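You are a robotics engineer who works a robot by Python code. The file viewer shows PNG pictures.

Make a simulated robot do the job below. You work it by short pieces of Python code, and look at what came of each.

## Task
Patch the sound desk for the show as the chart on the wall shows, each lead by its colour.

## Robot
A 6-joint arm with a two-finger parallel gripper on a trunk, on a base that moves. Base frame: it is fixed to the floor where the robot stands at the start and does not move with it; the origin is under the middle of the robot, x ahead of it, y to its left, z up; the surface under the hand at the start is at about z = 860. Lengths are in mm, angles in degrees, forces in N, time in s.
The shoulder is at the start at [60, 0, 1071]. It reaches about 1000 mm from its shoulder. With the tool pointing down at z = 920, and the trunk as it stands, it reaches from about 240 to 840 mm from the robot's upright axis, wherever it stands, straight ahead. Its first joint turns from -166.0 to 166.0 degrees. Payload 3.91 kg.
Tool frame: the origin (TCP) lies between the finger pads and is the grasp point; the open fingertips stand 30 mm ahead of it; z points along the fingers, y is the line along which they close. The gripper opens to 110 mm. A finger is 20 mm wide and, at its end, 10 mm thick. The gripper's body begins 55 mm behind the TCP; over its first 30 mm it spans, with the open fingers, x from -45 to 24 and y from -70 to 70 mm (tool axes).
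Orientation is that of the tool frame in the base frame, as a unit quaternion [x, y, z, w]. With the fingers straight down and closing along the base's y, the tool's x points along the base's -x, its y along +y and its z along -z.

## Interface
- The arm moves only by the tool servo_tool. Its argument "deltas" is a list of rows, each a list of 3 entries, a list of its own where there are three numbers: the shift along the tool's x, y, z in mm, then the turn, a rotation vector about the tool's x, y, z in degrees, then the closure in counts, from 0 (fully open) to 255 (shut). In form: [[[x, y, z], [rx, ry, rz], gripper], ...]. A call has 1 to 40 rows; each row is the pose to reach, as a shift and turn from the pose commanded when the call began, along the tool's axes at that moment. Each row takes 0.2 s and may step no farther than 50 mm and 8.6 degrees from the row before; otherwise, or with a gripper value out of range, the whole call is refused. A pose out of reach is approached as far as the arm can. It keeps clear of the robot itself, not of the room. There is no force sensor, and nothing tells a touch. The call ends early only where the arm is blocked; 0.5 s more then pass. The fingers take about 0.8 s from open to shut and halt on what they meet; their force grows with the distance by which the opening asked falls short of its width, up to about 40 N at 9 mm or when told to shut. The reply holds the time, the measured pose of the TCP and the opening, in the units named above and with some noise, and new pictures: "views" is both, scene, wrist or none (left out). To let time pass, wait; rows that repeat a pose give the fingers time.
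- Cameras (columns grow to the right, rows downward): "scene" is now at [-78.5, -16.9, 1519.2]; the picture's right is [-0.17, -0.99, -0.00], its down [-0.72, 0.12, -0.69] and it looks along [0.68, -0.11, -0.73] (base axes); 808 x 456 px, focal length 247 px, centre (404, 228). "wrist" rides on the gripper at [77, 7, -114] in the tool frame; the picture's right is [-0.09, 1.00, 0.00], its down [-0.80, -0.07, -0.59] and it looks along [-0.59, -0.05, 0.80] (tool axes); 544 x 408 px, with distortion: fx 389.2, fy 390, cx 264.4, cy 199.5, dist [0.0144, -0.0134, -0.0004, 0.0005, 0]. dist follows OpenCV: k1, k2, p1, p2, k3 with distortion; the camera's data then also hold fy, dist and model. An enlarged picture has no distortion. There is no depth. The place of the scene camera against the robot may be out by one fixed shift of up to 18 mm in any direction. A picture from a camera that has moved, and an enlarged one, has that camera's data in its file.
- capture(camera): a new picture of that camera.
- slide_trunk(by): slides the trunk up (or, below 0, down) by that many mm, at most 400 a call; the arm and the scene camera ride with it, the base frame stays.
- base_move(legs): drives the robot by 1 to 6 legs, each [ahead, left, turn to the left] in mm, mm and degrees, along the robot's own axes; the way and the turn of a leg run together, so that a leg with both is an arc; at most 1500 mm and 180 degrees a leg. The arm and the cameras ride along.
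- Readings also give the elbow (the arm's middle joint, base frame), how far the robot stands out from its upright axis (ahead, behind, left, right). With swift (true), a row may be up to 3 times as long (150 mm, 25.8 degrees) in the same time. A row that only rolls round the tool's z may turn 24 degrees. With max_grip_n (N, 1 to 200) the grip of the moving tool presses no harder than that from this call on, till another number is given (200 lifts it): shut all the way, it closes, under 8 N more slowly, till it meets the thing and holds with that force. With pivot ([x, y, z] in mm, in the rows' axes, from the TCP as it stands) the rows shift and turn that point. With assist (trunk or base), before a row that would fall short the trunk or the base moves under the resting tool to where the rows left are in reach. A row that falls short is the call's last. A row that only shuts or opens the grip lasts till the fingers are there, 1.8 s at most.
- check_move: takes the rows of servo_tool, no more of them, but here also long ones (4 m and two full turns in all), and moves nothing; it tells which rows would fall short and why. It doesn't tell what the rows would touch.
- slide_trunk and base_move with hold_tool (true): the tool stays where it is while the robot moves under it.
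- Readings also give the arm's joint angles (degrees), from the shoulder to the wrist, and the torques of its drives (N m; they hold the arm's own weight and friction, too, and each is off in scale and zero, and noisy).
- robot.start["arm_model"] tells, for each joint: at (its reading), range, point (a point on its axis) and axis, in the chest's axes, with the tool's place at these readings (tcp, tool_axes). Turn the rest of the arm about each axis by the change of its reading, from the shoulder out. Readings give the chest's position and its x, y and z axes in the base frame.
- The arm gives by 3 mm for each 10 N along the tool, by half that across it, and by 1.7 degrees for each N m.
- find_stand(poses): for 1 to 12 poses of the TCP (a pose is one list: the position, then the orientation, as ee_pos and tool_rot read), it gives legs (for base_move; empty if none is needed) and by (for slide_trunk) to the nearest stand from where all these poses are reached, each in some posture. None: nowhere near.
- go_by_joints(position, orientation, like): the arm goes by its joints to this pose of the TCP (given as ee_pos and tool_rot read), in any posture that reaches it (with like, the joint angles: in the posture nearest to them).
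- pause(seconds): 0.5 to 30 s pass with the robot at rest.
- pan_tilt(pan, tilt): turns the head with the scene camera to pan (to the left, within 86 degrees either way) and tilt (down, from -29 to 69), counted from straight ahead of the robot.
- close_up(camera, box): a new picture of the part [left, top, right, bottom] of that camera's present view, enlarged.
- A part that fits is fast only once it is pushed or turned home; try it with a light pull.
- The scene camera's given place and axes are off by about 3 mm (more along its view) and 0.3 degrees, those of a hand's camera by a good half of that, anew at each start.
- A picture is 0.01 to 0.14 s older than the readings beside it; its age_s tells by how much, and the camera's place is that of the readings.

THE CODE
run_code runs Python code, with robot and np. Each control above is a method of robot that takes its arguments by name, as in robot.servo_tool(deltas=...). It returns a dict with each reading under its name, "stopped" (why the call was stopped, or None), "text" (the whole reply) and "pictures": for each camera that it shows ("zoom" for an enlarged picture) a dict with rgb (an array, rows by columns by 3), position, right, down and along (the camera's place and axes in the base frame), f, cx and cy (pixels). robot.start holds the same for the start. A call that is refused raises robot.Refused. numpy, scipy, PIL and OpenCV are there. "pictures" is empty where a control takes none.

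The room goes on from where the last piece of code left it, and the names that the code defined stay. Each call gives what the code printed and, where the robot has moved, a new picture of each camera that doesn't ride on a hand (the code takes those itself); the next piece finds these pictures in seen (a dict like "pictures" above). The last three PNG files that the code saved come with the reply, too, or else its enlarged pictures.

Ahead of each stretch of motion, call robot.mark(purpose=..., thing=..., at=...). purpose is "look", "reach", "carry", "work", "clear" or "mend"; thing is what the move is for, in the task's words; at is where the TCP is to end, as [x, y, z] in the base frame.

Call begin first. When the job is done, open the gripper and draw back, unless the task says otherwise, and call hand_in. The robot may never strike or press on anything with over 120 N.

Request:
begin()

```text
The code runs in /workdir/runs/start0.
t: 0.0
ee_pos: [337.7, -353.0, 1180.3]
tool_rot: [0.001, 1.0, 0.0, -0.001]
grip_width: 110.1
joint angles: [43.4, 19.4, 0.0, 79.8, 0.0, 80.8, -43.4]
joint torques: [0.24, -15.82, -2.04, -8.92, -1.03, 0.02, 0.01]
elbow: [128.4, -66.6, 1492.7]
trunk travel left (down, up): [-486.0, 54.0]
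robot x, y, heading: [2.8, 1.0, 0.1]
stands out: [433.0, 280.0, 280.0, 423.0]
chest position: [-0.0, -1.0, 1071.3]
chest axes: [[1.0, 0.0, -0.0004], [0.0, 1.0, 0.0009], [0.0004, -0.0009, 1.0]]
head pan, tilt: [-9.6, 46.7]
at 0 s; pictures: scene
```

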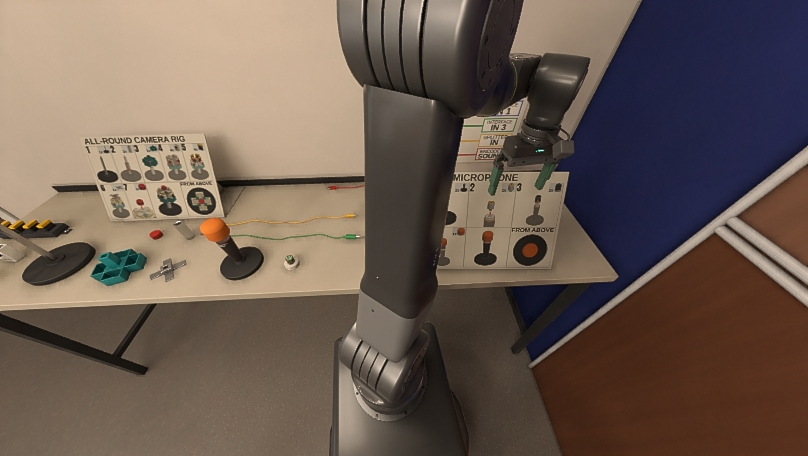

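```python
import pprint
s=robot.start
print(s['text'] if 'text' in s else '')
for k,v in s.items():
    if k not in('pictures','text'): print(k, v)
print({k:{kk:vv for kk,vv in v.items() if kk!='rgb'} for k,v in s['pictures'].items()})
from PIL import Image
r=robot.capture(camera='wrist')
Image.fromarray(r['pictures']['wrist']['rgb']).save('w.png')
print({kk:vv for kk,vv in r['pictures']['wrist'].items() if kk!='rgb'})
r=robot.close_up(camera='scene',box=[420,80,620,280])
Image.fromarray(r['pictures']['zoom']['rgb']).save('z1.png')
r=robot.close_up(camera='scene',box=[180,150,400,300])
Image.fromarray(r['pictures']['zoom']['rgb']).save('z2.png')
```

```text
t: 0.0
ee_pos: [337.7, -353.0, 1180.3]
tool_rot: [0.001, 1.0, 0.0, -0.001]
grip_width: 110.1
joint angles: [43.4, 19.4, 0.0, 79.8, 0.0, 80.8, -43.4]
joint torques: [0.24, -15.82, -2.04, -8.92, -1.03, 0.02, 0.01]
elbow: [128.4, -66.6, 1492.7]
trunk travel left (down, up): [-486.0, 54.0]
robot x, y, heading: [2.8, 1.0, 0.1]
stands out: [433.0, 280.0, 280.0, 423.0]
chest position: [-0.0, -1.0, 1071.3]
chest axes: [[1.0, 0.0, -0.0004], [0.0, 1.0, 0.0009], [0.0004, -0.0009, 1.0]]
head pan, tilt: [-9.6, 46.7]
stopped None
t 0.0
ee_pos [337.7, -353.0, 1180.3]
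tool_rot [0.001, 1.0, 0.0, -0.001]
grip_width 110.1
joint angles [43.4, 19.4, 0.0, 79.8, 0.0, 80.8, -43.4]
joint torques [0.24, -15.82, -2.04, -8.92, -1.03, 0.02, 0.01]
elbow [128.4, -66.6, 1492.7]
trunk travel left (down, up) [-486.0, 54.0]
robot x, y, heading [2.8, 1.0, 0.1]
stands out [433.0, 280.0, 280.0, 423.0]
chest position [-0.0, -1.0, 1071.3]
chest axes [[1.0, 0.0, -0.0004], [0.0, 1.0, 0.0009], [0.0004, -0.0009, 1.0]]
head pan, tilt [-9.6, 46.7]
arm_model {'at': [43.44, 19.42, 0.0, 79.78, -0.01, 80.79, -43.42], 'range': [[-164.0, 164.0], [-84.0, 118.0], [0.0, 0.0], [2.0, 152.0], [-164.0, 164.0], [-115.0, 115.0], [-172.0, 172.0]], 'point': [[59.7, 0.8, -179.9], [59.6, 1.0, 0.1], [90.7, -28.4, 121.8], [129.0, -64.5, 422.4], [205.8, -137.2, 354.7], [336.5, -350.7, 315.8], [336.6, -350.8, 245.8]], 'axis': [[0.0004, -0.0009, -1.0], [0.6876, 0.7261, -0.0004], [0.0, 0.0, 0.0], [0.6876, 0.7261, -0.0004], [0.7168, -0.6789, -0.159], [0.6876, 0.7261, -0.0006], [0.0003, -0.0011, -1.0]], 'slides': [False, False, False, False, False, False, False], 'tcp': [336.6, -350.9, 110.8], 'tool_axes': [[-1.0, 0.0003, -0.0003], [0.0003, 1.0, -0.0011], [0.0003, -0.0011, -1.0]]}
{'scene': {'position': array([ -78.5,  -16.9, 1519.2]), 'right': array([-1.676e-01, -9.859e-01, -9.000e-04]), 'down': array([-0.7179,  0.1227, -0.6852]), 'along': array([ 0.6756, -0.1142, -0.7283]), 'f': 247.1, 'cx': 404.0, 'cy': 228.0, 'age_s': 0.028}, 'wrist': {'position': array([ 260.3, -347.6, 1296. ]), 'right': array([8.98e-02, 9.96e-01, 9.00e-04]), 'down': array([ 0.8018, -0.0728,  0.5931]), 'along': array([ 0.5908, -0.0525, -0.8051]), 'f': 389.2, 'cx': 264.4, 'cy': 199.5, 'fy': 390.0, 'dist': array([ 0.0144, -0.0134, -0.0004,  0.0005,  0.    ]), 'model': 'radial', 'age_s': 0.032}}
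{'position': array([ 260.3, -347.6, 1296. ]), 'right': array([8.98e-02, 9.96e-01, 9.00e-04]), 'down': array([ 0.8018, -0.0728,  0.5931]), 'along': array([ 0.5908, -0.0525, -0.8051]), 'f': 389.2, 'cx': 264.4, 'cy': 199.5, 'fy': 390.0, 'dist': array([ 0.0144, -0.0134, -0.0004,  0.0005,  0.    ]), 'model': 'radial', 'age_s': 0.032}
at 0 s; pictures: w.png, z1.png, z2.png
```

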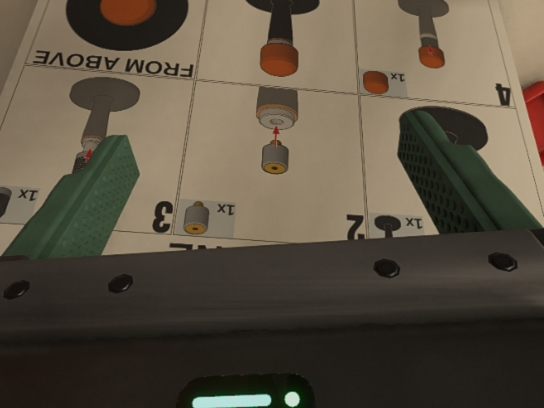

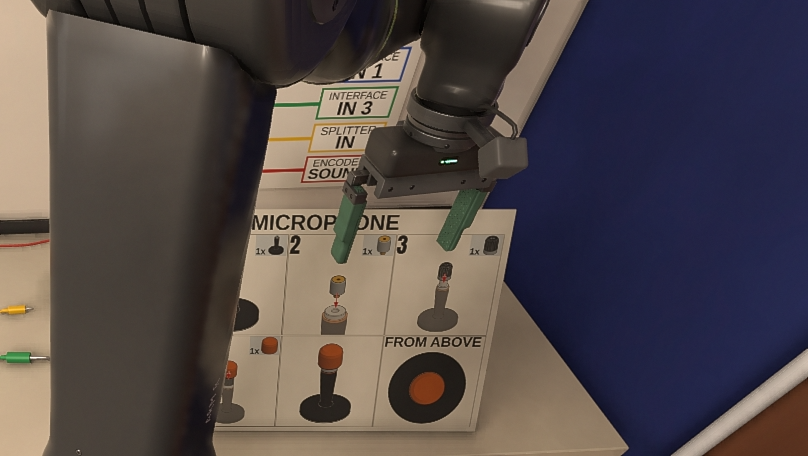

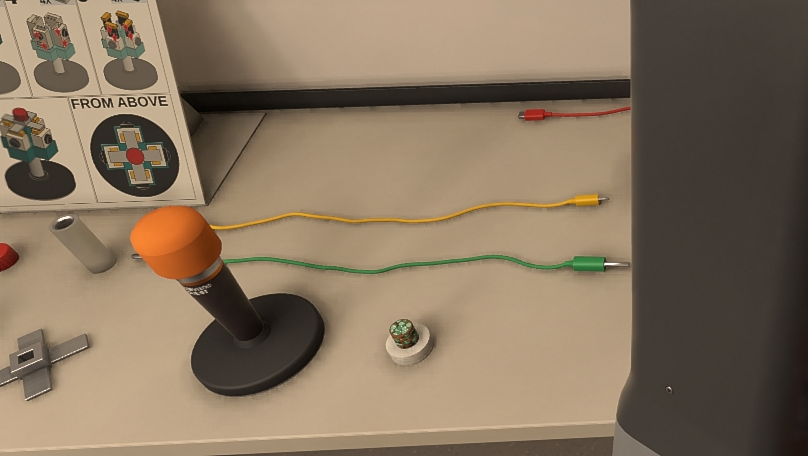

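```python
import cv2, pickle
from scipy.spatial.transform import Rotation as Rot
np.set_printoptions(precision=1,suppress=True,linewidth=160)
def ray(p,u,v):
    if 'dist' in p and p.get('dist') is not None and np.any(np.array(p['dist'])!=0):
        K=np.array([[p['f'],0,p['cx']],[0,p.get('fy',p['f']),p['cy']],[0,0,1.]])
        x,y=cv2.undistortPoints(np.array([[[u,v]]],float),K,np.array(p['dist'],float))[0,0]
    else:
        x=(u-p['cx'])/p['f']; y=(v-p['cy'])/p.get('fy',p['f'])
    d=np.array(p['along'])+x*np.array(p['right'])+y*np.array(p['down'])
    return np.array(p['position'],float), d/np.linalg.norm(d)
def onz(p,u,v,z):
    o,d=ray(p,u,v); return o+d*(z-o[2])/d[2]
def onplane(p,u,v,p0,n):
    o,d=ray(p,u,v); n=np.array(n,float); return o+d*((np.array(p0)-o)@n)/(d@n)
def proj(p,X):
    X=np.array(X,float)-np.array(p['position']); z=X@np.array(p['along'])
    x=X@np.array(p['right'])/z; y=X@np.array(p['down'])/z
    if 'dist' in p and p.get('dist') is not None:
        k1,k2,p1,p2,k3=p['dist']; r2=x*x+y*y; k=1+k1*r2+k2*r2*r2+k3*r2**3
        x,y=x*k+2*p1*x*y+p2*(r2+2*x*x), y*k+p1*(r2+2*y*y)+2*p2*x*y
    return np.stack([p['cx']+p['f']*x,p['cy']+p.get('fy',p['f'])*y],-1)
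def tri(obs):
    A=np.zeros((3,3));b=np.zeros(3);R=[]
    for p,u,v in obs:
        o,d=ray(p,u,v);M=np.eye(3)-np.outer(d,d);A+=M;b+=M@o;R.append((o,M))
    X=np.linalg.solve(A,b)
    return X,[round(float(np.linalg.norm(M@(X-o))),2) for o,M in R]
P={}
def zoom(name,box,cam='scene',save=True):
    r=robot.close_up(camera=cam,box=[int(b) for b in box]); p=r['pictures']['zoom']; P[name]=p
    if save: Image.fromarray(p['rgb']).save(name+'.png')
    return p
def cap(name,cam='scene',save=True):
    r=robot.capture(camera=cam); p=r['pictures'][cam]; P[name]=p
    if save: Image.fromarray(p['rgb']).save(name+'.png')
    return p
s0=robot.start['pictures']['scene'];P['s0']=s0
for n,(u,v) in dict(front_edge=(300,292),front_edge2=(560,282),corner=(617,278),back=(300,185),mic=(241,262),green=(350,237),yellow=(349,216),red=(333,187),greenL=(217,238),card_bl=(440,268),card_br=(552,268),capsule=(291,263)).items():
    print(n,onz(s0,u,v,860))
zoom('a1',[290,170,380,250]);zoom('a2',[160,190,260,260]);zoom('a3',[440,90,550,170])
print({k:v for k,v in P['a1'].items() if k!='rgb'},P['a1']['rgb'].shape)
```

```text
front_edge [329.4 225.2 860. ]
front_edge2 [ 231.3 -549.5  860. ]
corner [ 214.6 -730.4  860. ]
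back [864.9 285.7 860. ]
mic [472.7 426.6 860. ]
green [522.1  75.6 860. ]
yellow [630.9  77.3 860. ]
red [825.9 142.7 860. ]
greenL [596.4 538.9 860. ]
card_bl [ 341.6 -203.8  860. ]
card_br [ 281.8 -554.5  860. ]
capsule [441.4 266.  860. ]
{'position': array([ -78.5,  -16.9, 1519.2]), 'right': array([-0.2, -1. , -0. ]), 'down': array([-0.7,  0.1, -0.7]), 'along': array([ 0.7, -0.1, -0.7]), 'f': 1408.4, 'cx': 797.3, 'cy': 330.6, 'age_s': 0.028} (456, 808, 3)
at 0 s; pictures: a1.png, a2.png, a3.png
```

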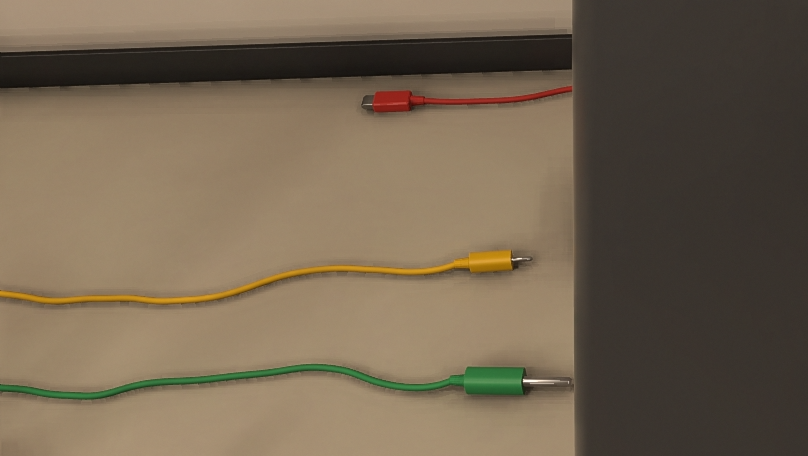

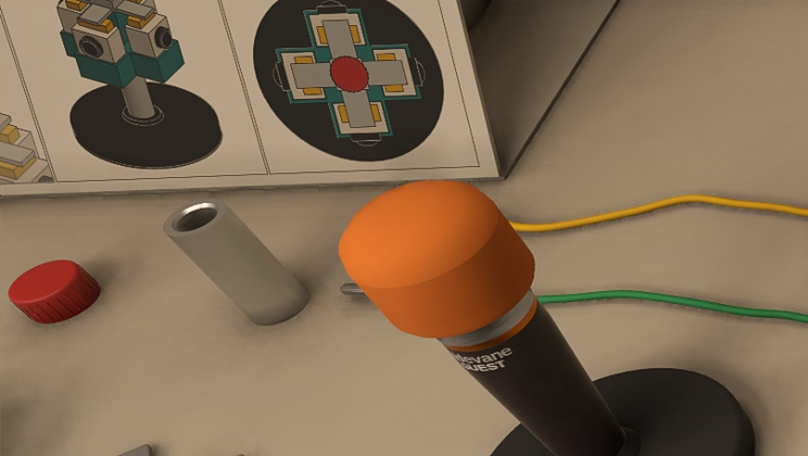

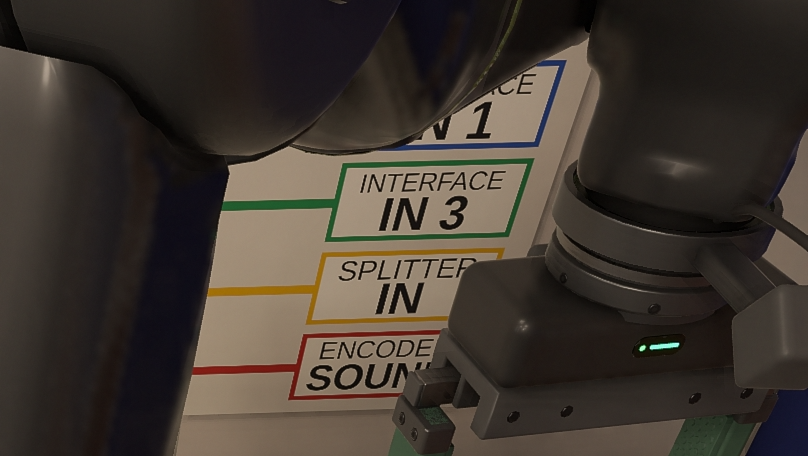

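```python
r=robot.capture(camera='wrist'); w0=r['pictures']['wrist'];P['w0']=w0
print(r['text'])
z1=zoom('z1',[420,80,620,280],save=False)
print('3',tri([(w0,161,217),(z1,402,244)]))
print('2',tri([(w0,355,228),(z1,294,245)]))
X3,_=tri([(w0,161,217),(z1,402,244)])
bl=onz(s0,440,268,860);br=onz(s0,552,268,860)
n=np.cross(br-bl,X3-bl);n/=np.linalg.norm(n);print(n*100)
print('top',onplane(s0,568,172,bl,n),onplane(s0,456,172,bl,n))
print('red thing',onz(w0,535,130,900),onz(w0,535,130,860))
AM=robot.start['arm_model']
def fk(q,chest=None,axes=None):
    pts=[np.array(p,float) for p in AM['point']];ax=[np.array(a,float) for a in AM['axis']]
    tcp=np.array(AM['tcp'],float);Rt=np.array(AM['tool_axes'],float).T
    for i in range(7):
        if np.linalg.norm(ax[i])<.5: continue
        Rm=Rot.from_rotvec(ax[i]/np.linalg.norm(ax[i])*np.radians(q[i]-AM['at'][i])).as_matrix()
        for j in range(i+1,7):
            pts[j]=pts[i]+Rm@(pts[j]-pts[i]);ax[j]=Rm@ax[j]
        tcp=pts[i]+Rm@(tcp-pts[i]);Rt=Rm@Rt
    return np.array(pts),tcp,Rt
for i in range(4):
    r=robot.capture(camera='scene');print(r['ee_pos'],r['tool_rot'])
```

```text
taken
3 (array([ 421.5, -432.4, 1089.1]), [0.9, 0.9])
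2 (array([ 443.8, -300. , 1088.1]), [0.41, 0.41])
[-87.8  15.   45.5]
top [ 418.9 -561.7 1126.7] [ 471.1 -256.1 1126.9]
red thing [482.7 -64.9 900. ] [505.2 -36.3 860. ]
Traceback (most recent call last):
  File "code3", line 24, in <module>
    r=robot.capture(camera='scene');print(r['ee_pos'],r['tool_rot'])
                                          ~^^^^^^^^^^
KeyError: 'ee_pos'
at 0 s; pictures: 009_zoom.png
```

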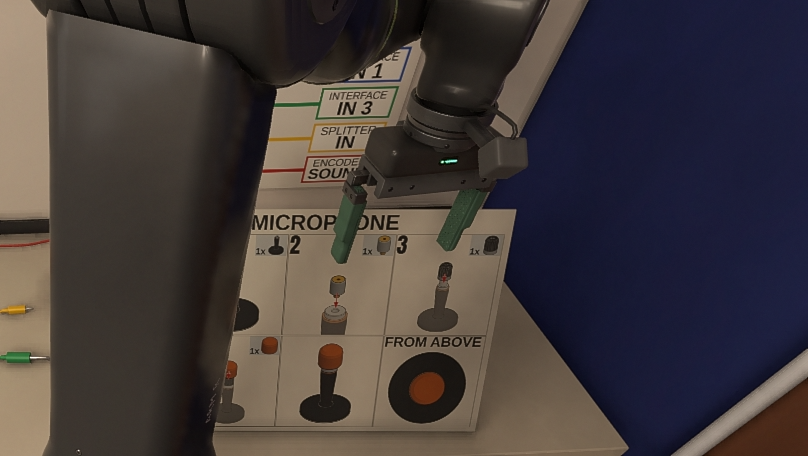

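```python
from scipy.spatial.transform import Slerp
from scipy.interpolate import PchipInterpolator, CubicSpline
S={'p':np.array(robot.start['ee_pos']),'R':Rot.from_quat(robot.start['tool_rot']),'g':0,'r':robot.start}
def upd(r):
    S['p']=np.array(r['ee_pos'],float);S['R']=Rot.from_quat(r['tool_rot']);S['r']=r
    return r
def show(r=None):
    r=r or S['r']
    print('t',r['t'],'pos',r['ee_pos'],'rot',r['tool_rot'],'grip',r['grip_width'],'stopped',r['stopped'],'\n q',r['joint angles'],'tau',r['joint torques'],'chest',r['chest position'])
R0=Rot.from_matrix(np.array([[-1,0,0],[0,1,0],[0,0,-1.]]).T)
def Rdown(yaw,pitch=0,roll=0):
    # yaw: heading of tool -x (where the hand camera looks); pitch>0 leans the fingers forward
    return Rot.from_euler('z',yaw,degrees=True)*Rot.from_euler('y',-pitch,degrees=True)*Rot.from_euler('x',roll,degrees=True)*R0
def cnt(w): return int(np.clip(round(255*(1-w/110.)),0,255))
def plan(wps,v=40,w=7.5,blend=40,vend=None,p0=None,Rs=None,g0=None):
    # wps: list of (pos,rot or None,grip or None[,speed])
    ps=[S['p'] if p0 is None else np.array(p0,float)];Rr=[S['R'] if Rs is None else Rs];gs=[S['g'] if g0 is None else g0];vs=[]
    for a in wps:
        ps.append(np.array(a[0],float) if a[0] is not None else ps[-1]);Rr.append(a[1] if len(a)>1 and a[1] is not None else Rr[-1]);gs.append(a[2] if len(a)>2 and a[2] is not None else gs[-1]);vs.append(a[3] if len(a)>3 else v)
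    T=[0]
    for i in range(len(vs)):
        T.append(T[-1]+max(np.linalg.norm(ps[i+1]-ps[i])/vs[i],np.degrees((Rr[i].inv()*Rr[i+1]).magnitude())/w,0.3))
    T=np.array(T);sm=1.0 if blend else 0.0
    n=int(np.ceil(T[-1]+2*sm));k=(n-2*sm)/T[-1];T=T*k
    sl=Slerp(T,Rot.concatenate(Rr));ps=np.array(ps);out=[]
    for i in range(1,n+1):
        ts=np.clip(i-sm+np.linspace(-sm,sm,9),0,T[-1])
        p=np.stack([np.interp(ts,T,ps[:,j]) for j in range(3)],1).mean(0)
        out.append((p,sl(ts).mean(),int(round(np.interp(ts,T,gs).mean()))))
    return out
def torows(tr):
    Ri=S['R'].inv()
    return [[[round(float(x),3) for x in Ri.apply(p-S['p'])],[round(float(x),3) for x in np.degrees((Ri*R).as_rotvec())],int(g)] for p,R,g in tr]
def run(tr,views=None,**kw):
    while tr:
        part,tr=tr[:40],tr[40:]
        if views and not tr: kw['views']=views
        r=upd(robot.servo_tool(deltas=torows(part),**kw));S['g']=part[-1][2]
        if r['stopped']: print('STOP',r['text']);break
    show(r);return r
def chk(tr):
    rows=torows(tr)
    if len(rows)>40: rows=[rows[i] for i in np.linspace(0,len(rows)-1,40).round().astype(int)]
    print(robot.check_move(deltas=rows)['text'])
def go(wps,views=None,kw={},**k): return run(plan(wps,**k),views,**kw)
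tr=plan([((400,-150,1210),),((440,80,1210),),((430,290,1200),Rdown(0))],v=45)
print(len(tr));chk(tr)
robot.mark(purpose='look',thing='sound desk and chart',at=[430,290,1200])
r=run(tr,views='both')
P['s1']=r['pictures']['scene'];P['w1']=r['pictures']['wrist'];Image.fromarray(P['w1']['rgb']).save('w1.png')
```

```text
17
every row is in reach
t 4.0 pos [427.7, 291.4, 1200.3] rot [0.001, 1.0, -0.001, -0.001] grip 110.1 stopped None 
 q [-46.3, 21.5, 0.0, 73.9, 0.0, 84.6, 46.3] tau [0.65, -17.24, -2.0, -8.75, -0.91, -0.09, -0.03] chest [0.6, 0.8, 1070.0]
at 4 s; pictures: scene, w1.png
```

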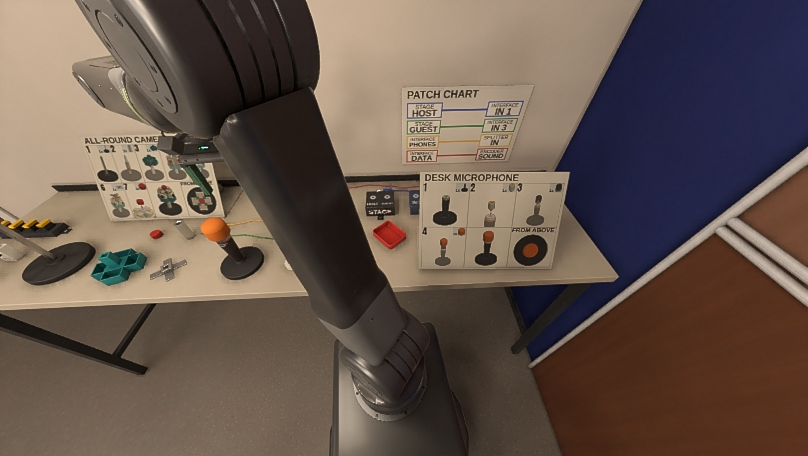

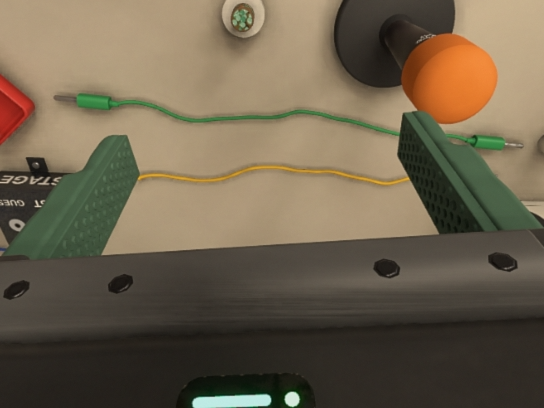

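```python
zoom('b1',[395,80,545,170]);zoom('b2',[335,170,470,250]);zoom('b3',[0,60,200,260],cam='wrist')
```

```text
at 4 s; pictures: b1.png, b2.png, b3.png
```

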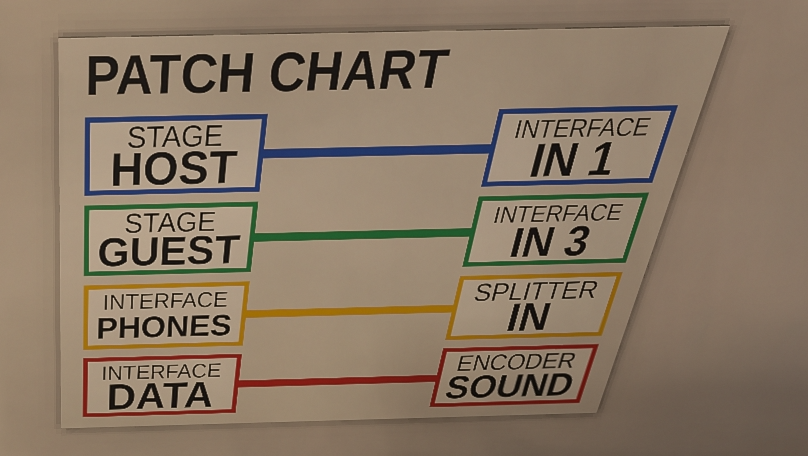

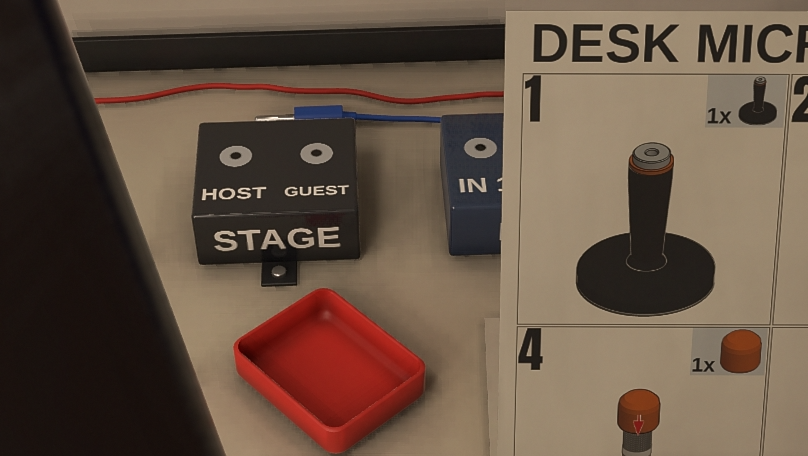

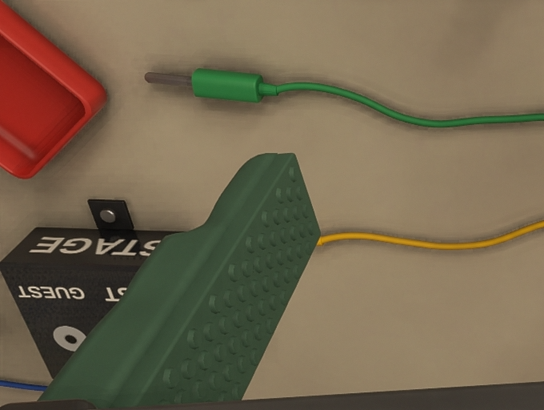

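```python
s1=P['s1'];w1=P['w1'];b2=P['b2'];b3=P['b3']
print('screw',tri([(b2,279,271),(b3,108,216)]))
print('guest',tri([(b2,316,153),(b3,72,339)]))
print('greentip',tri([(P['a1'],572,383),(b3,146,78)]))
print('green body front',tri([(P['a1'],524,381),(b3,193,83)]))
print('capsule',tri([(P['s0'],290,258),(w1,242,17)]))
for n,(u,v) in dict(host=(235,156),guest=(316,153),in1=(480,147)).items(): print(n,onz(b2,u,v,900))
for n,(u,v) in dict(bluetip=(257,118),bluerear=(345,112),backL=(80,72),backR=(500,58),redc=(300,88)).items(): print(n,onz(b2,u,v,866))
for n,(u,v) in dict(legR=(513,351),legL=(145,372),wallR=(530,367),baseFL=(336,340),baseFR=(432,323)).items(): print(n,onz(s1,u,v,0),onz(s1,u,v,300))
zoom('c1',[300,250,640,456]);zoom('c2',[400,80,544,230],cam='wrist');zoom('c3',[500,150,640,300])
```

```text
screw (array([603.4, -39.6, 858. ]), [0.61, 0.61])
guest (array([672. , -75.2, 899.8]), [0.04, 0.04])
greentip (array([512.2,  25.6, 859.3]), [0.87, 0.87])
green body front (array([516.2,  54.5, 862.7]), [0.55, 0.55])
capsule (array([439. , 264.1, 884.8]), [4.28, 4.28])
host [677.8 -20.2 900. ]
guest [671.8 -75.2 900. ]
in1 [ 659.4 -187.2  900. ]
bluetip [760.5 -40.2 866. ]
bluerear [ 756.7 -105.6  866. ]
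backL [839.7  88.8 866. ]
backR [ 803.7 -233.8  866. ]
redc [791.5 -75.9 866. ]
legR [ 268.7 -710.6    0. ] [ 200.2 -573.1  300. ]
legL [ 504.2 1316.5   -0. ] [ 389.2 1053.7  300. ]
wallR [ 175.7 -764.7    0. ] [ 125.6 -616.5  300. ]
baseFL [500.9 294.    0. ] [386.5 233.2 300. ]
baseFR [ 504.6 -290.9    0. ] [ 389.5 -236.2  300. ]
at 4 s; pictures: c1.png, c2.png, c3.png
```

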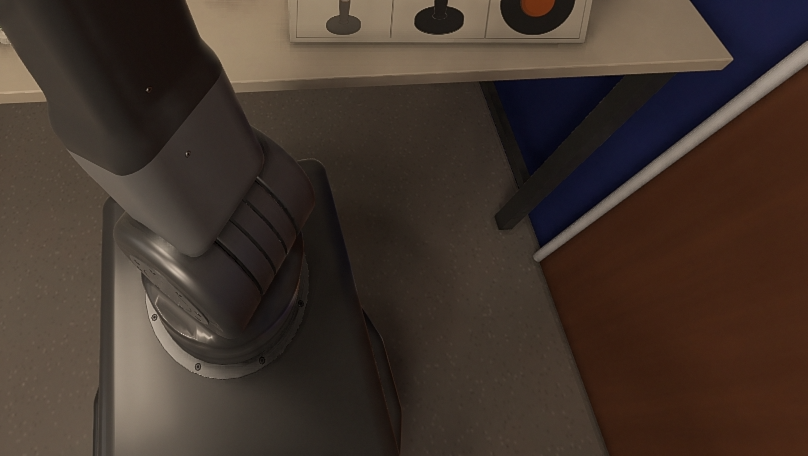

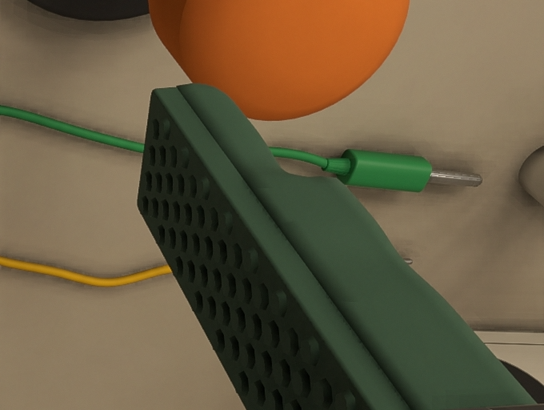

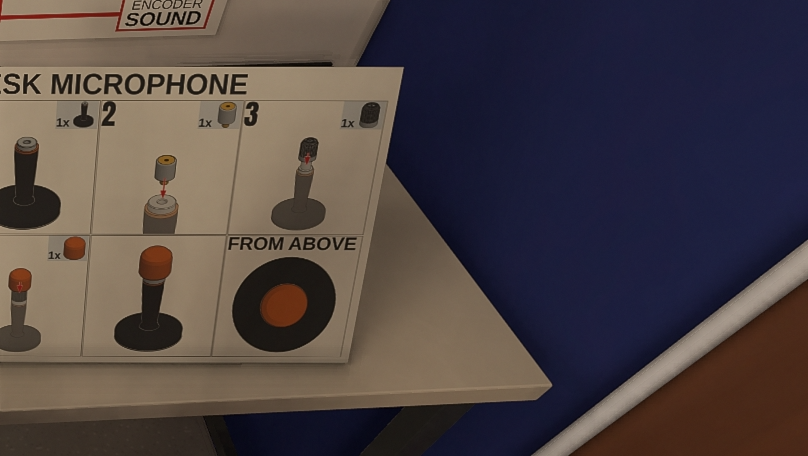

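```python
o,d=ray(P['c1'],228,300);print('flange',o+d*(60-o[0])/d[0])
zf=(o+d*(60-o[0])/d[0])[2]
print('trunk corners',onz(P['c1'],106,200,zf-10),onz(P['c1'],320,160,zf-10))
tr=plan([((625,-90,1205),Rdown(-7))],v=45);chk(tr)
robot.mark(purpose='look',thing='sound desk boxes behind the card',at=[625,-90,1205])
r=run(tr,views='both');P['s2']=r['pictures']['scene'];P['w2']=r['pictures']['wrist'];Image.fromarray(P['w2']['rgb']).save('w2.png')
```

```text
flange [ 60.   -4.5 809.2]
trunk corners [195.6 133.6 799.2] [ 200.  -145.9  799.2]
every row is in reach
t 7.6 pos [629.4, -89.6, 1202.1] rot [0.057, 0.998, 0.0, 0.001] grip 110.1 stopped None 
 q [2.4, 35.5, 0.0, 53.1, -0.1, 91.3, 4.1] tau [0.47, -23.32, -2.08, -9.12, -0.99, -0.05, -0.02] chest [1.3, 0.7, 1069.6]
at 8 s; pictures: scene, w2.png
```

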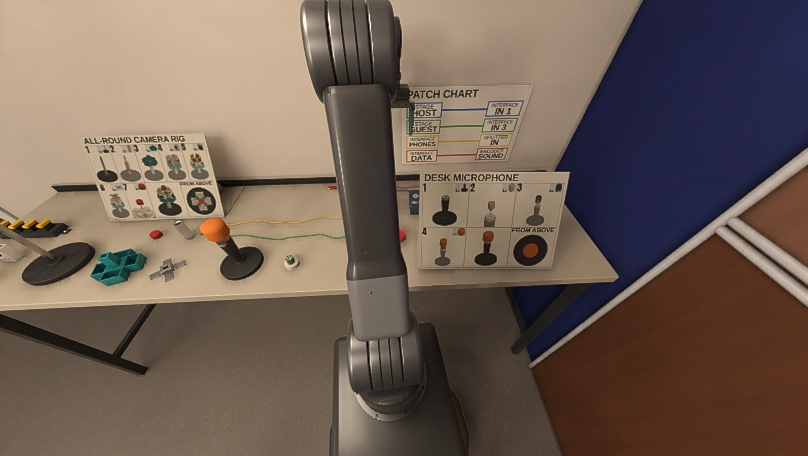

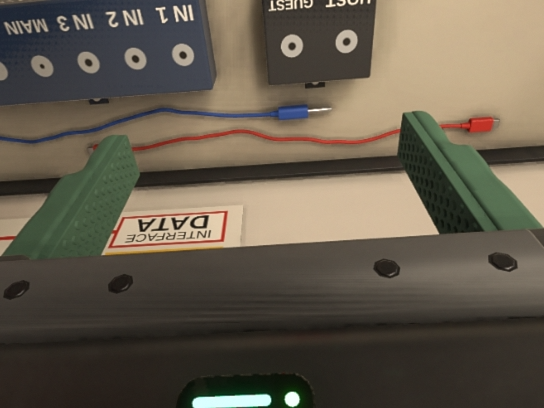

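```python
zoom('w2a',[250,10,410,130],cam='wrist');zoom('w2b',[0,0,230,172],cam='wrist');zoom('w2c',[424,80,544,170],cam='wrist')
```

```text
at 8 s; pictures: w2a.png, w2b.png, w2c.png
```

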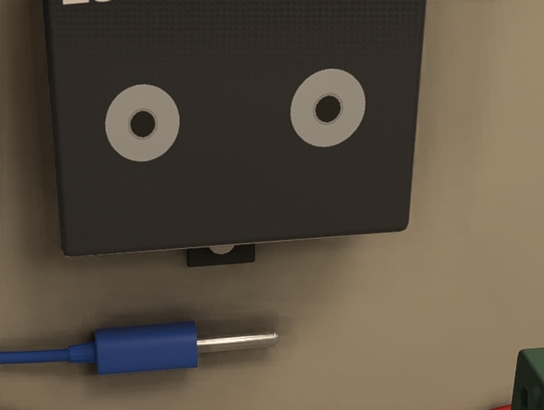

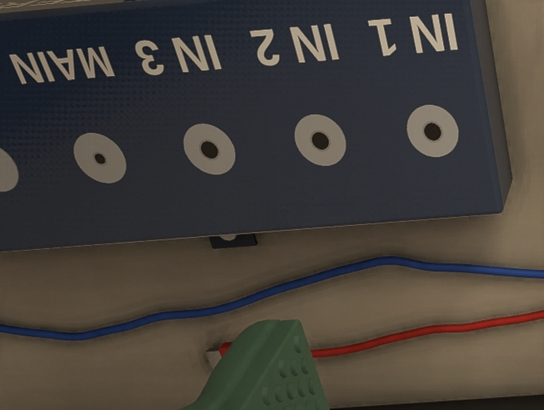

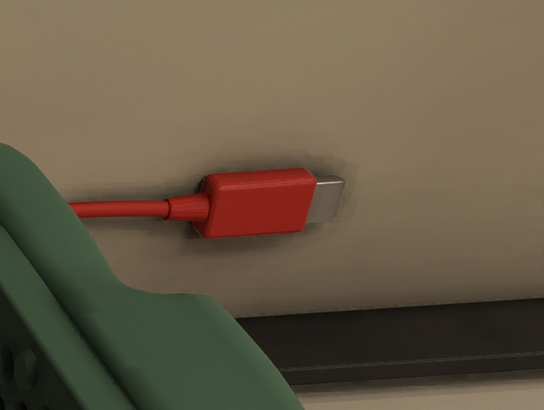

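```python
tr=plan([((575,-440,1215),Rdown(-7))],v=45);chk(tr)
robot.mark(purpose='look',thing='splitter and encoder behind the card',at=[575,-440,1215])
r=run(tr,views='both');P['s3']=r['pictures']['scene'];P['w3']=r['pictures']['wrist'];Image.fromarray(P['w3']['rgb']).save('w3.png')
zoom('w3a',[0,0,272,204],cam='wrist');zoom('w3b',[230,0,502,204],cam='wrist')
```

```text
every row is in reach
t 10.6 pos [572.3, -437.8, 1217.6] rot [0.064, 0.998, 0.001, 0.0] grip 110.1 stopped None 
 q [35.0, 52.1, 0.0, 22.0, 0.2, 105.9, -27.6] tau [0.08, -29.29, -1.88, -9.44, -1.03, 0.07, 0.05] chest [1.7, -2.2, 1071.0]
at 11 s; pictures: scene, w3.png, w3a.png, w3b.png
```

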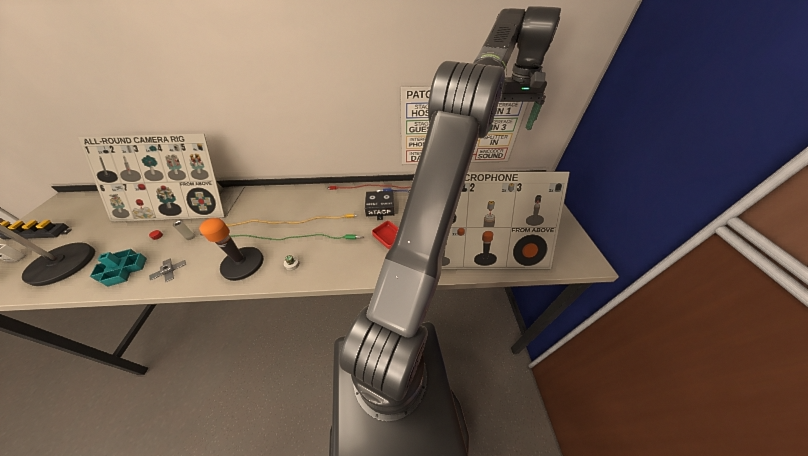

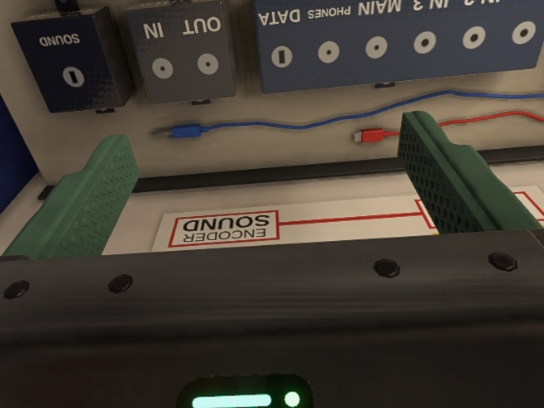

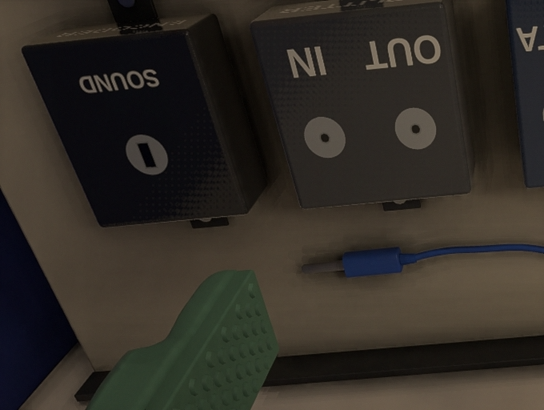

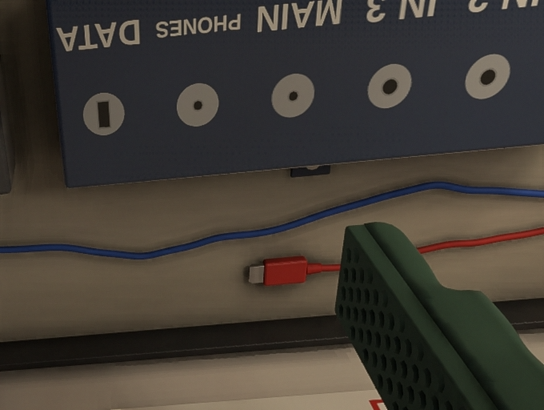

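```python
zoom('w3c',[250,25,341,93],cam='wrist');zoom('w3d',[330,100,421,168],cam='wrist');zoom('w3e',[30,40,121,108],cam='wrist')
zoom('w3f',[135,95,226,163],cam='wrist',save=False);zoom('w3g',[140,35,231,103],cam='wrist',save=False);zoom('w3h',[400,5,544,113],cam='wrist',save=False);zoom('w3i',[0,130,160,250],cam='wrist',save=False)
zoom('s3a',[320,170,420,250],save=False);zoom('s3b',[160,190,260,260],save=False)
```

```text
at 11 s; pictures: w3c.png, w3d.png, w3e.png
```

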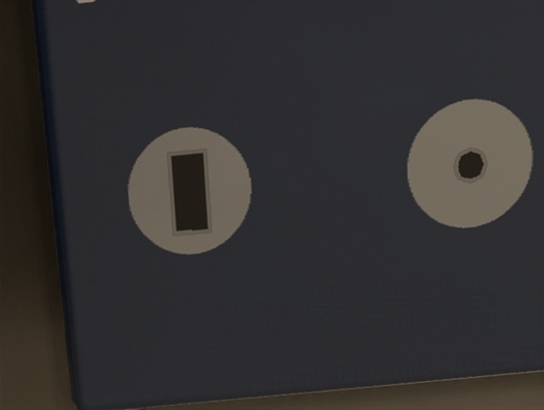

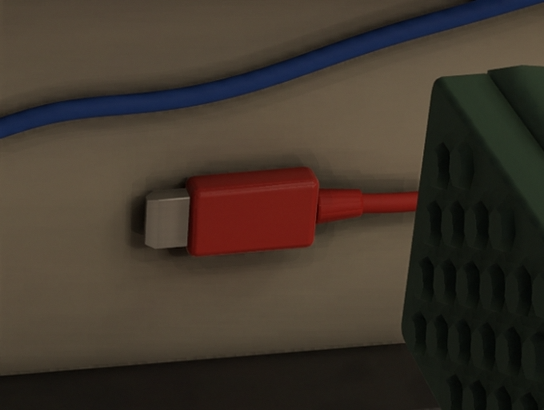

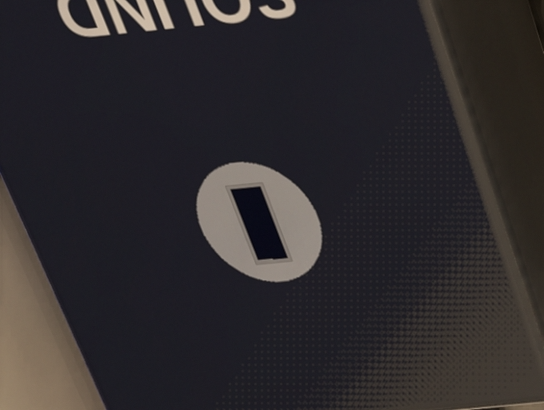

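```python
def mont(names,fn):
    Image.fromarray(np.concatenate([P[n]['rgb'] for n in names],1)).save(fn)
mont(['w3f','w3g'],'m1.png');mont(['w3h','w3i'],'m2.png');mont(['s3a'],'m3.png')
```

```text
at 11 s; pictures: m1.png, m2.png, m3.png
```

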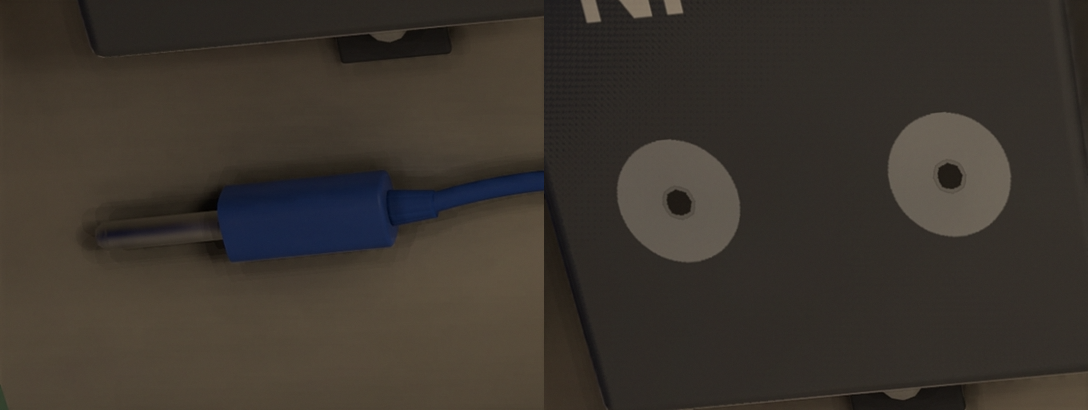

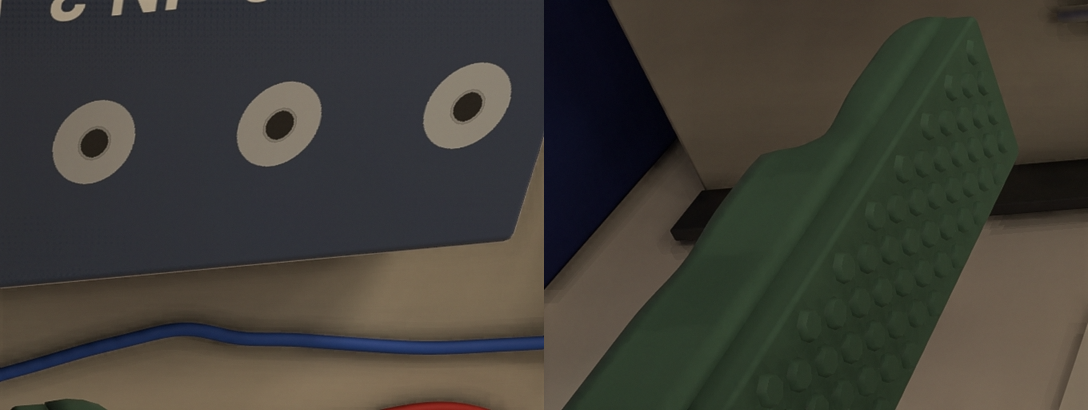

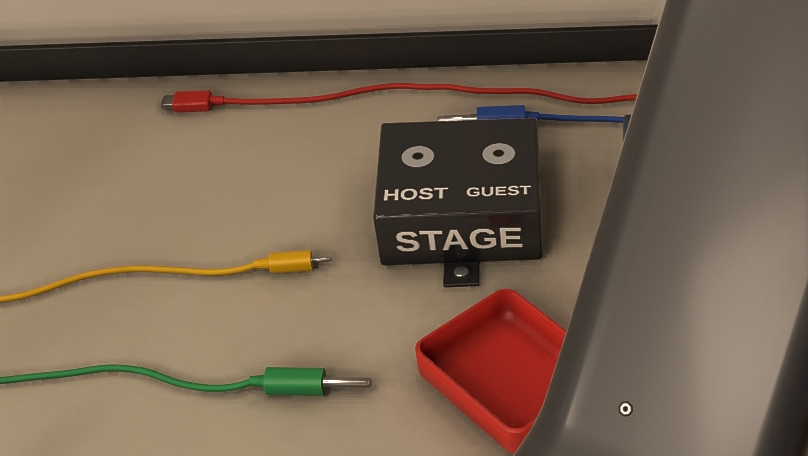

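```python
w2a,w2b,w2c=P['w2a'],P['w2b'],P['w2c'];w3h=P['w3h'];s3a=P['s3a'];w2=P['w2'];w3=P['w3']
print('IN1',tri([(w2b,432,131),(w3h,468,106)]),tri([(w2b,432,131),(b2,480,147)]))
print('IN2',tri([(w2b,320,140),(w3h,279,124)]))
print('IN3',tri([(w2b,209,149),(w3h,94,142)]))
print('MAIN',tri([(w2b,99,158),(P['w3b'],293,96)]))
print('HOST',tri([(w2a,328,107),(s3a,417,156)]))
print('GUEST',tri([(w2a,142,123),(s3a,498,153)]),tri([(w2a,142,123),(b3,72,339)]))
print('bluetipL',tri([(w2a,277,339),(s3a,438,118)]))
print('redtipL',tri([(w2c,340,200),(s3a,162,102)]))
print('redtipR',tri([(w2b,208,358),(P['w3d'],146,203)]))
print('chart DATA corner',tri([(w2,226,211),(w3,500,196)]), tri([(w2,243,206),(P['b1'],62,428)]))
print('chart SOUND corner',tri([(w3,175,219),(P['b1'],577,402)]),tri([(w3,277,211),(P['b1'],432,406)]))
for z in(898,900,902):
  print(z,'DATA',onz(P['w3c'],190,191,z),'PH',onz(P['w3c'],470,164,z),'SND',onz(P['w3e'],259,222,z),'IN',onz(P['w3g'],135,202,z),'OUT',onz(P['w3g'],405,175,z))
print('blueL',onz(w2a,277,339,868),onz(w2a,197,344,868),onz(w2a,96,351,868),onz(w2a,70,353,868),'w',np.linalg.norm(onz(w2a,147,324,868)-onz(w2a,149,371,868)))
print('blueR',onz(P['w3f'],97,234,868),onz(P['w3f'],224,224,868),onz(P['w3f'],392,208,868),onz(P['w3f'],437,204,868),'w',np.linalg.norm(onz(P['w3f'],305,179,868)-onz(P['w3f'],310,254,868)))
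print('redR',[onz(P['w3d'],u,v,868) for u,v in[(146,202),(146,249),(190,195),(192,255),(318,180),(312,246)]])
print('redL',[onz(w2c,u,v,868) for u,v in[(344,181),(337,222),(316,178),(303,231),(217,184),(206,238)]])
print('lip',onz(w2c,240,318,860),onz(w2c,543,298,860),onz(P['w3d'],2,376,860),onz(P['w3d'],400,345,860),onz(P['w3i'],162,190,860))
print('box corners',onz(w2a,64,255,900),onz(w2a,408,230,900),onz(w2b,501,212,900),onz(P['w3c'],78,405,900),onz(P['w3a'],470,192,900),onz(P['w3a'],303,207,900),onz(P['w3a'],245,213,900),onz(P['w3a'],99,226,900),onz(P['w3a'],24,47,900),onz(P['w3a'],193,34,900))
print('yellowR',onz(s3a,331,260,866),onz(s3a,312,261,866),onz(s3a,269,262,866))
print('greenR',onz(s3a,371,383,868),onz(s3a,325,381,868),onz(s3a,264,381,868))
print('greenL',onz(P['c2'],482,181,868),onz(P['c2'],428,174,868),onz(P['c2'],342,166,868),'yellowL',onz(P['c2'],411,261,866))
```

```text
IN1 (array([ 652.6, -181. ,  908.6]), [0.93, 0.93]) (array([ 652.6, -183.7,  905.3]), [1.96, 1.96])
IN2 (array([ 646.6, -230.6,  907.9]), [0.89, 0.89])
IN3 (array([ 640.5, -280.1,  907.8]), [0.87, 0.87])
MAIN (array([ 634.5, -329.8,  907.9]), [0.98, 0.98])
HOST (array([672.1, -17.3, 905.9]), [2.89, 2.89])
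GUEST (array([666. , -72. , 905.3]), [2.54, 2.54]) (array([666.4, -69.3, 906.4]), [0.4, 0.4])
bluetipL (array([760.7, -36.1, 866.9]), [3.05, 3.05])
redtipL (array([821.5, 167.9, 864.6]), [4.36, 4.36])
redtipR (array([ 754.8, -354.5,  866.2]), [0.64, 0.64])
chart DATA corner (array([ 850.2, -186.4,  923.6]), [2.74, 2.74]) (array([ 837.1, -162.1,  932.2]), [1.78, 1.78])
chart SOUND corner (array([ 781.1, -599.5,  946.7]), [0.75, 0.75]) (array([ 791.5, -470.7,  951.1]), [1.75, 1.75])
898 DATA [ 625.9 -429.   898. ] PH [ 632.2 -378.4  898. ] SND [ 596.9 -661.8  898. ] IN [ 609.7 -560.7  898. ] OUT [ 615.8 -510.3  898. ]
900 DATA [ 625.3 -428.9  900. ] PH [ 631.6 -378.6  900. ] SND [ 596.4 -660.7  900. ] IN [ 609.2 -560.1  900. ] OUT [ 615.3 -509.9  900. ]
902 DATA [ 624.7 -428.9  902. ] PH [ 631.  -378.8  902. ] SND [ 596.  -659.6  902. ] IN [ 608.6 -559.5  902. ] OUT [ 614.7 -509.5  902. ]
blueL [760.9 -33.2 868. ] [757.  -61.8 868. ] [752.4 -98.2 868. ] [ 751.2 -107.6  868. ] w 18.289975285950607
blueR [ 694.9 -616.4  868. ] [ 698.7 -588.3  868. ] [ 703. -551.  868.] [ 704.3 -541.1  868. ] w 18.152378949420147
redR [array([ 752.9, -354.7,  868. ]), array([ 764.5, -355.7,  868. ]), array([ 753.3, -345.1,  868. ]), array([ 768.3, -345.8,  868. ]), array([ 755.7, -317.5,  868. ]), array([ 771.9, -319.4,  868. ])]
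redL [array([816.4, 171. , 868. ]), array([829. , 170.9, 868. ]), array([814. , 163.3, 868. ]), array([830., 162., 868.]), array([810.4, 136.9, 868. ]), array([826.9, 135.7, 868. ])]
lip [860.8 152.  860. ] [871.5 237.7 860. ] [ 795.5 -390.5  860. ] [ 807.4 -298.6  860. ] [ 744.  -799.6  860. ]
box corners [ 703.4 -100.6  900. ] [717.3   8.6 900. ] [ 695.6 -163.4  900. ] [ 660.1 -457.6  900. ] [ 656.8 -490.   900. ] [ 644.4 -587.3  900. ] [ 640.4 -621.9  900. ] [ 629.2 -709.5  900. ] [ 531.4 -694.4  900. ] [ 544.6 -606.5  900. ]
yellowR [621.5  45.1 866. ] [622.7  57.6 866. ] [626.6  85.9 866. ]
greenR [505.9  25.1 868. ] [512.3  52.8 868. ] [518.6  89.7 868. ]
greenL [624.8 609.3 868. ] [618.7 582.9 868. ] [610.8 541.7 868. ] yellowL [669.4 589.1 866. ]
at 11 s; pictures: none, as the robot has not moved
```

```python
h1=zoom('h1',[440,0,600,140]);
q=S['r']['joint angles'];pts,tcp,Rt=fk(q);ch=np.array(S['r']['chest position']);CA=np.array(S['r']['chest axes']).T
print(pts@CA.T+ch,CA@tcp+ch,S['p'])
im=h1['rgb'].copy()
for X in list(pts@CA.T+ch)+[S['p']]:
    u,v=proj(h1,X);cv2.circle(im,(int(u),int(v)),3,(255,0,0),-1)
for x in(-45,24):
  for y in(-70,70):
    for z in(-55,-85):
        u,v=proj(h1,S['p']+S['R'].apply([x,y,z]));cv2.circle(im,(int(u),int(v)),2,(0,255,255),-1)
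Image.fromarray(im).resize((1616,912)).save('h1.png')
z1=P['z1'];im=z1['rgb'].copy();p0=np.array(robot.start['ee_pos']);Rs=Rot.from_quat(robot.start['tool_rot'])
for x in(-45,24):
  for y in(-70,70):
    for z in(-55,-85):
        u,v=proj(z1,p0+Rs.apply([x,y,z]));cv2.circle(im,(int(u),int(v)),2,(0,255,255),-1)
for a in([0,55,30],[0,-55,30],[77,7,-114],[0,0,-135],[0,0,-205]):
    u,v=proj(z1,p0+Rs.apply(a));cv2.circle(im,(int(u),int(v)),2,(255,0,0),-1)
Image.fromarray(im[:300,280:620]).resize((1020,900),Image.LANCZOS).save('h2.png')
print(h1['f'],z1['f'],np.linalg.norm(p0+[0,0,100]-z1['position']))
```

```text
[[  61.1   -1.1  891. ]
 [  61.3   -1.2 1071. ]
 [ 144.8  -59.6 1150.1]
 [ 314.4 -178.4 1374.3]
 [ 416.4 -249.7 1357.6]
 [ 572.  -438.2 1424.2]
 [ 572.1 -438.  1354.2]] [ 572.2 -437.5 1219.2] [ 572.3 -437.8 1217.6]
804.8 563.4 585.8829746630295
at 11 s; pictures: h1.png, h2.png
```

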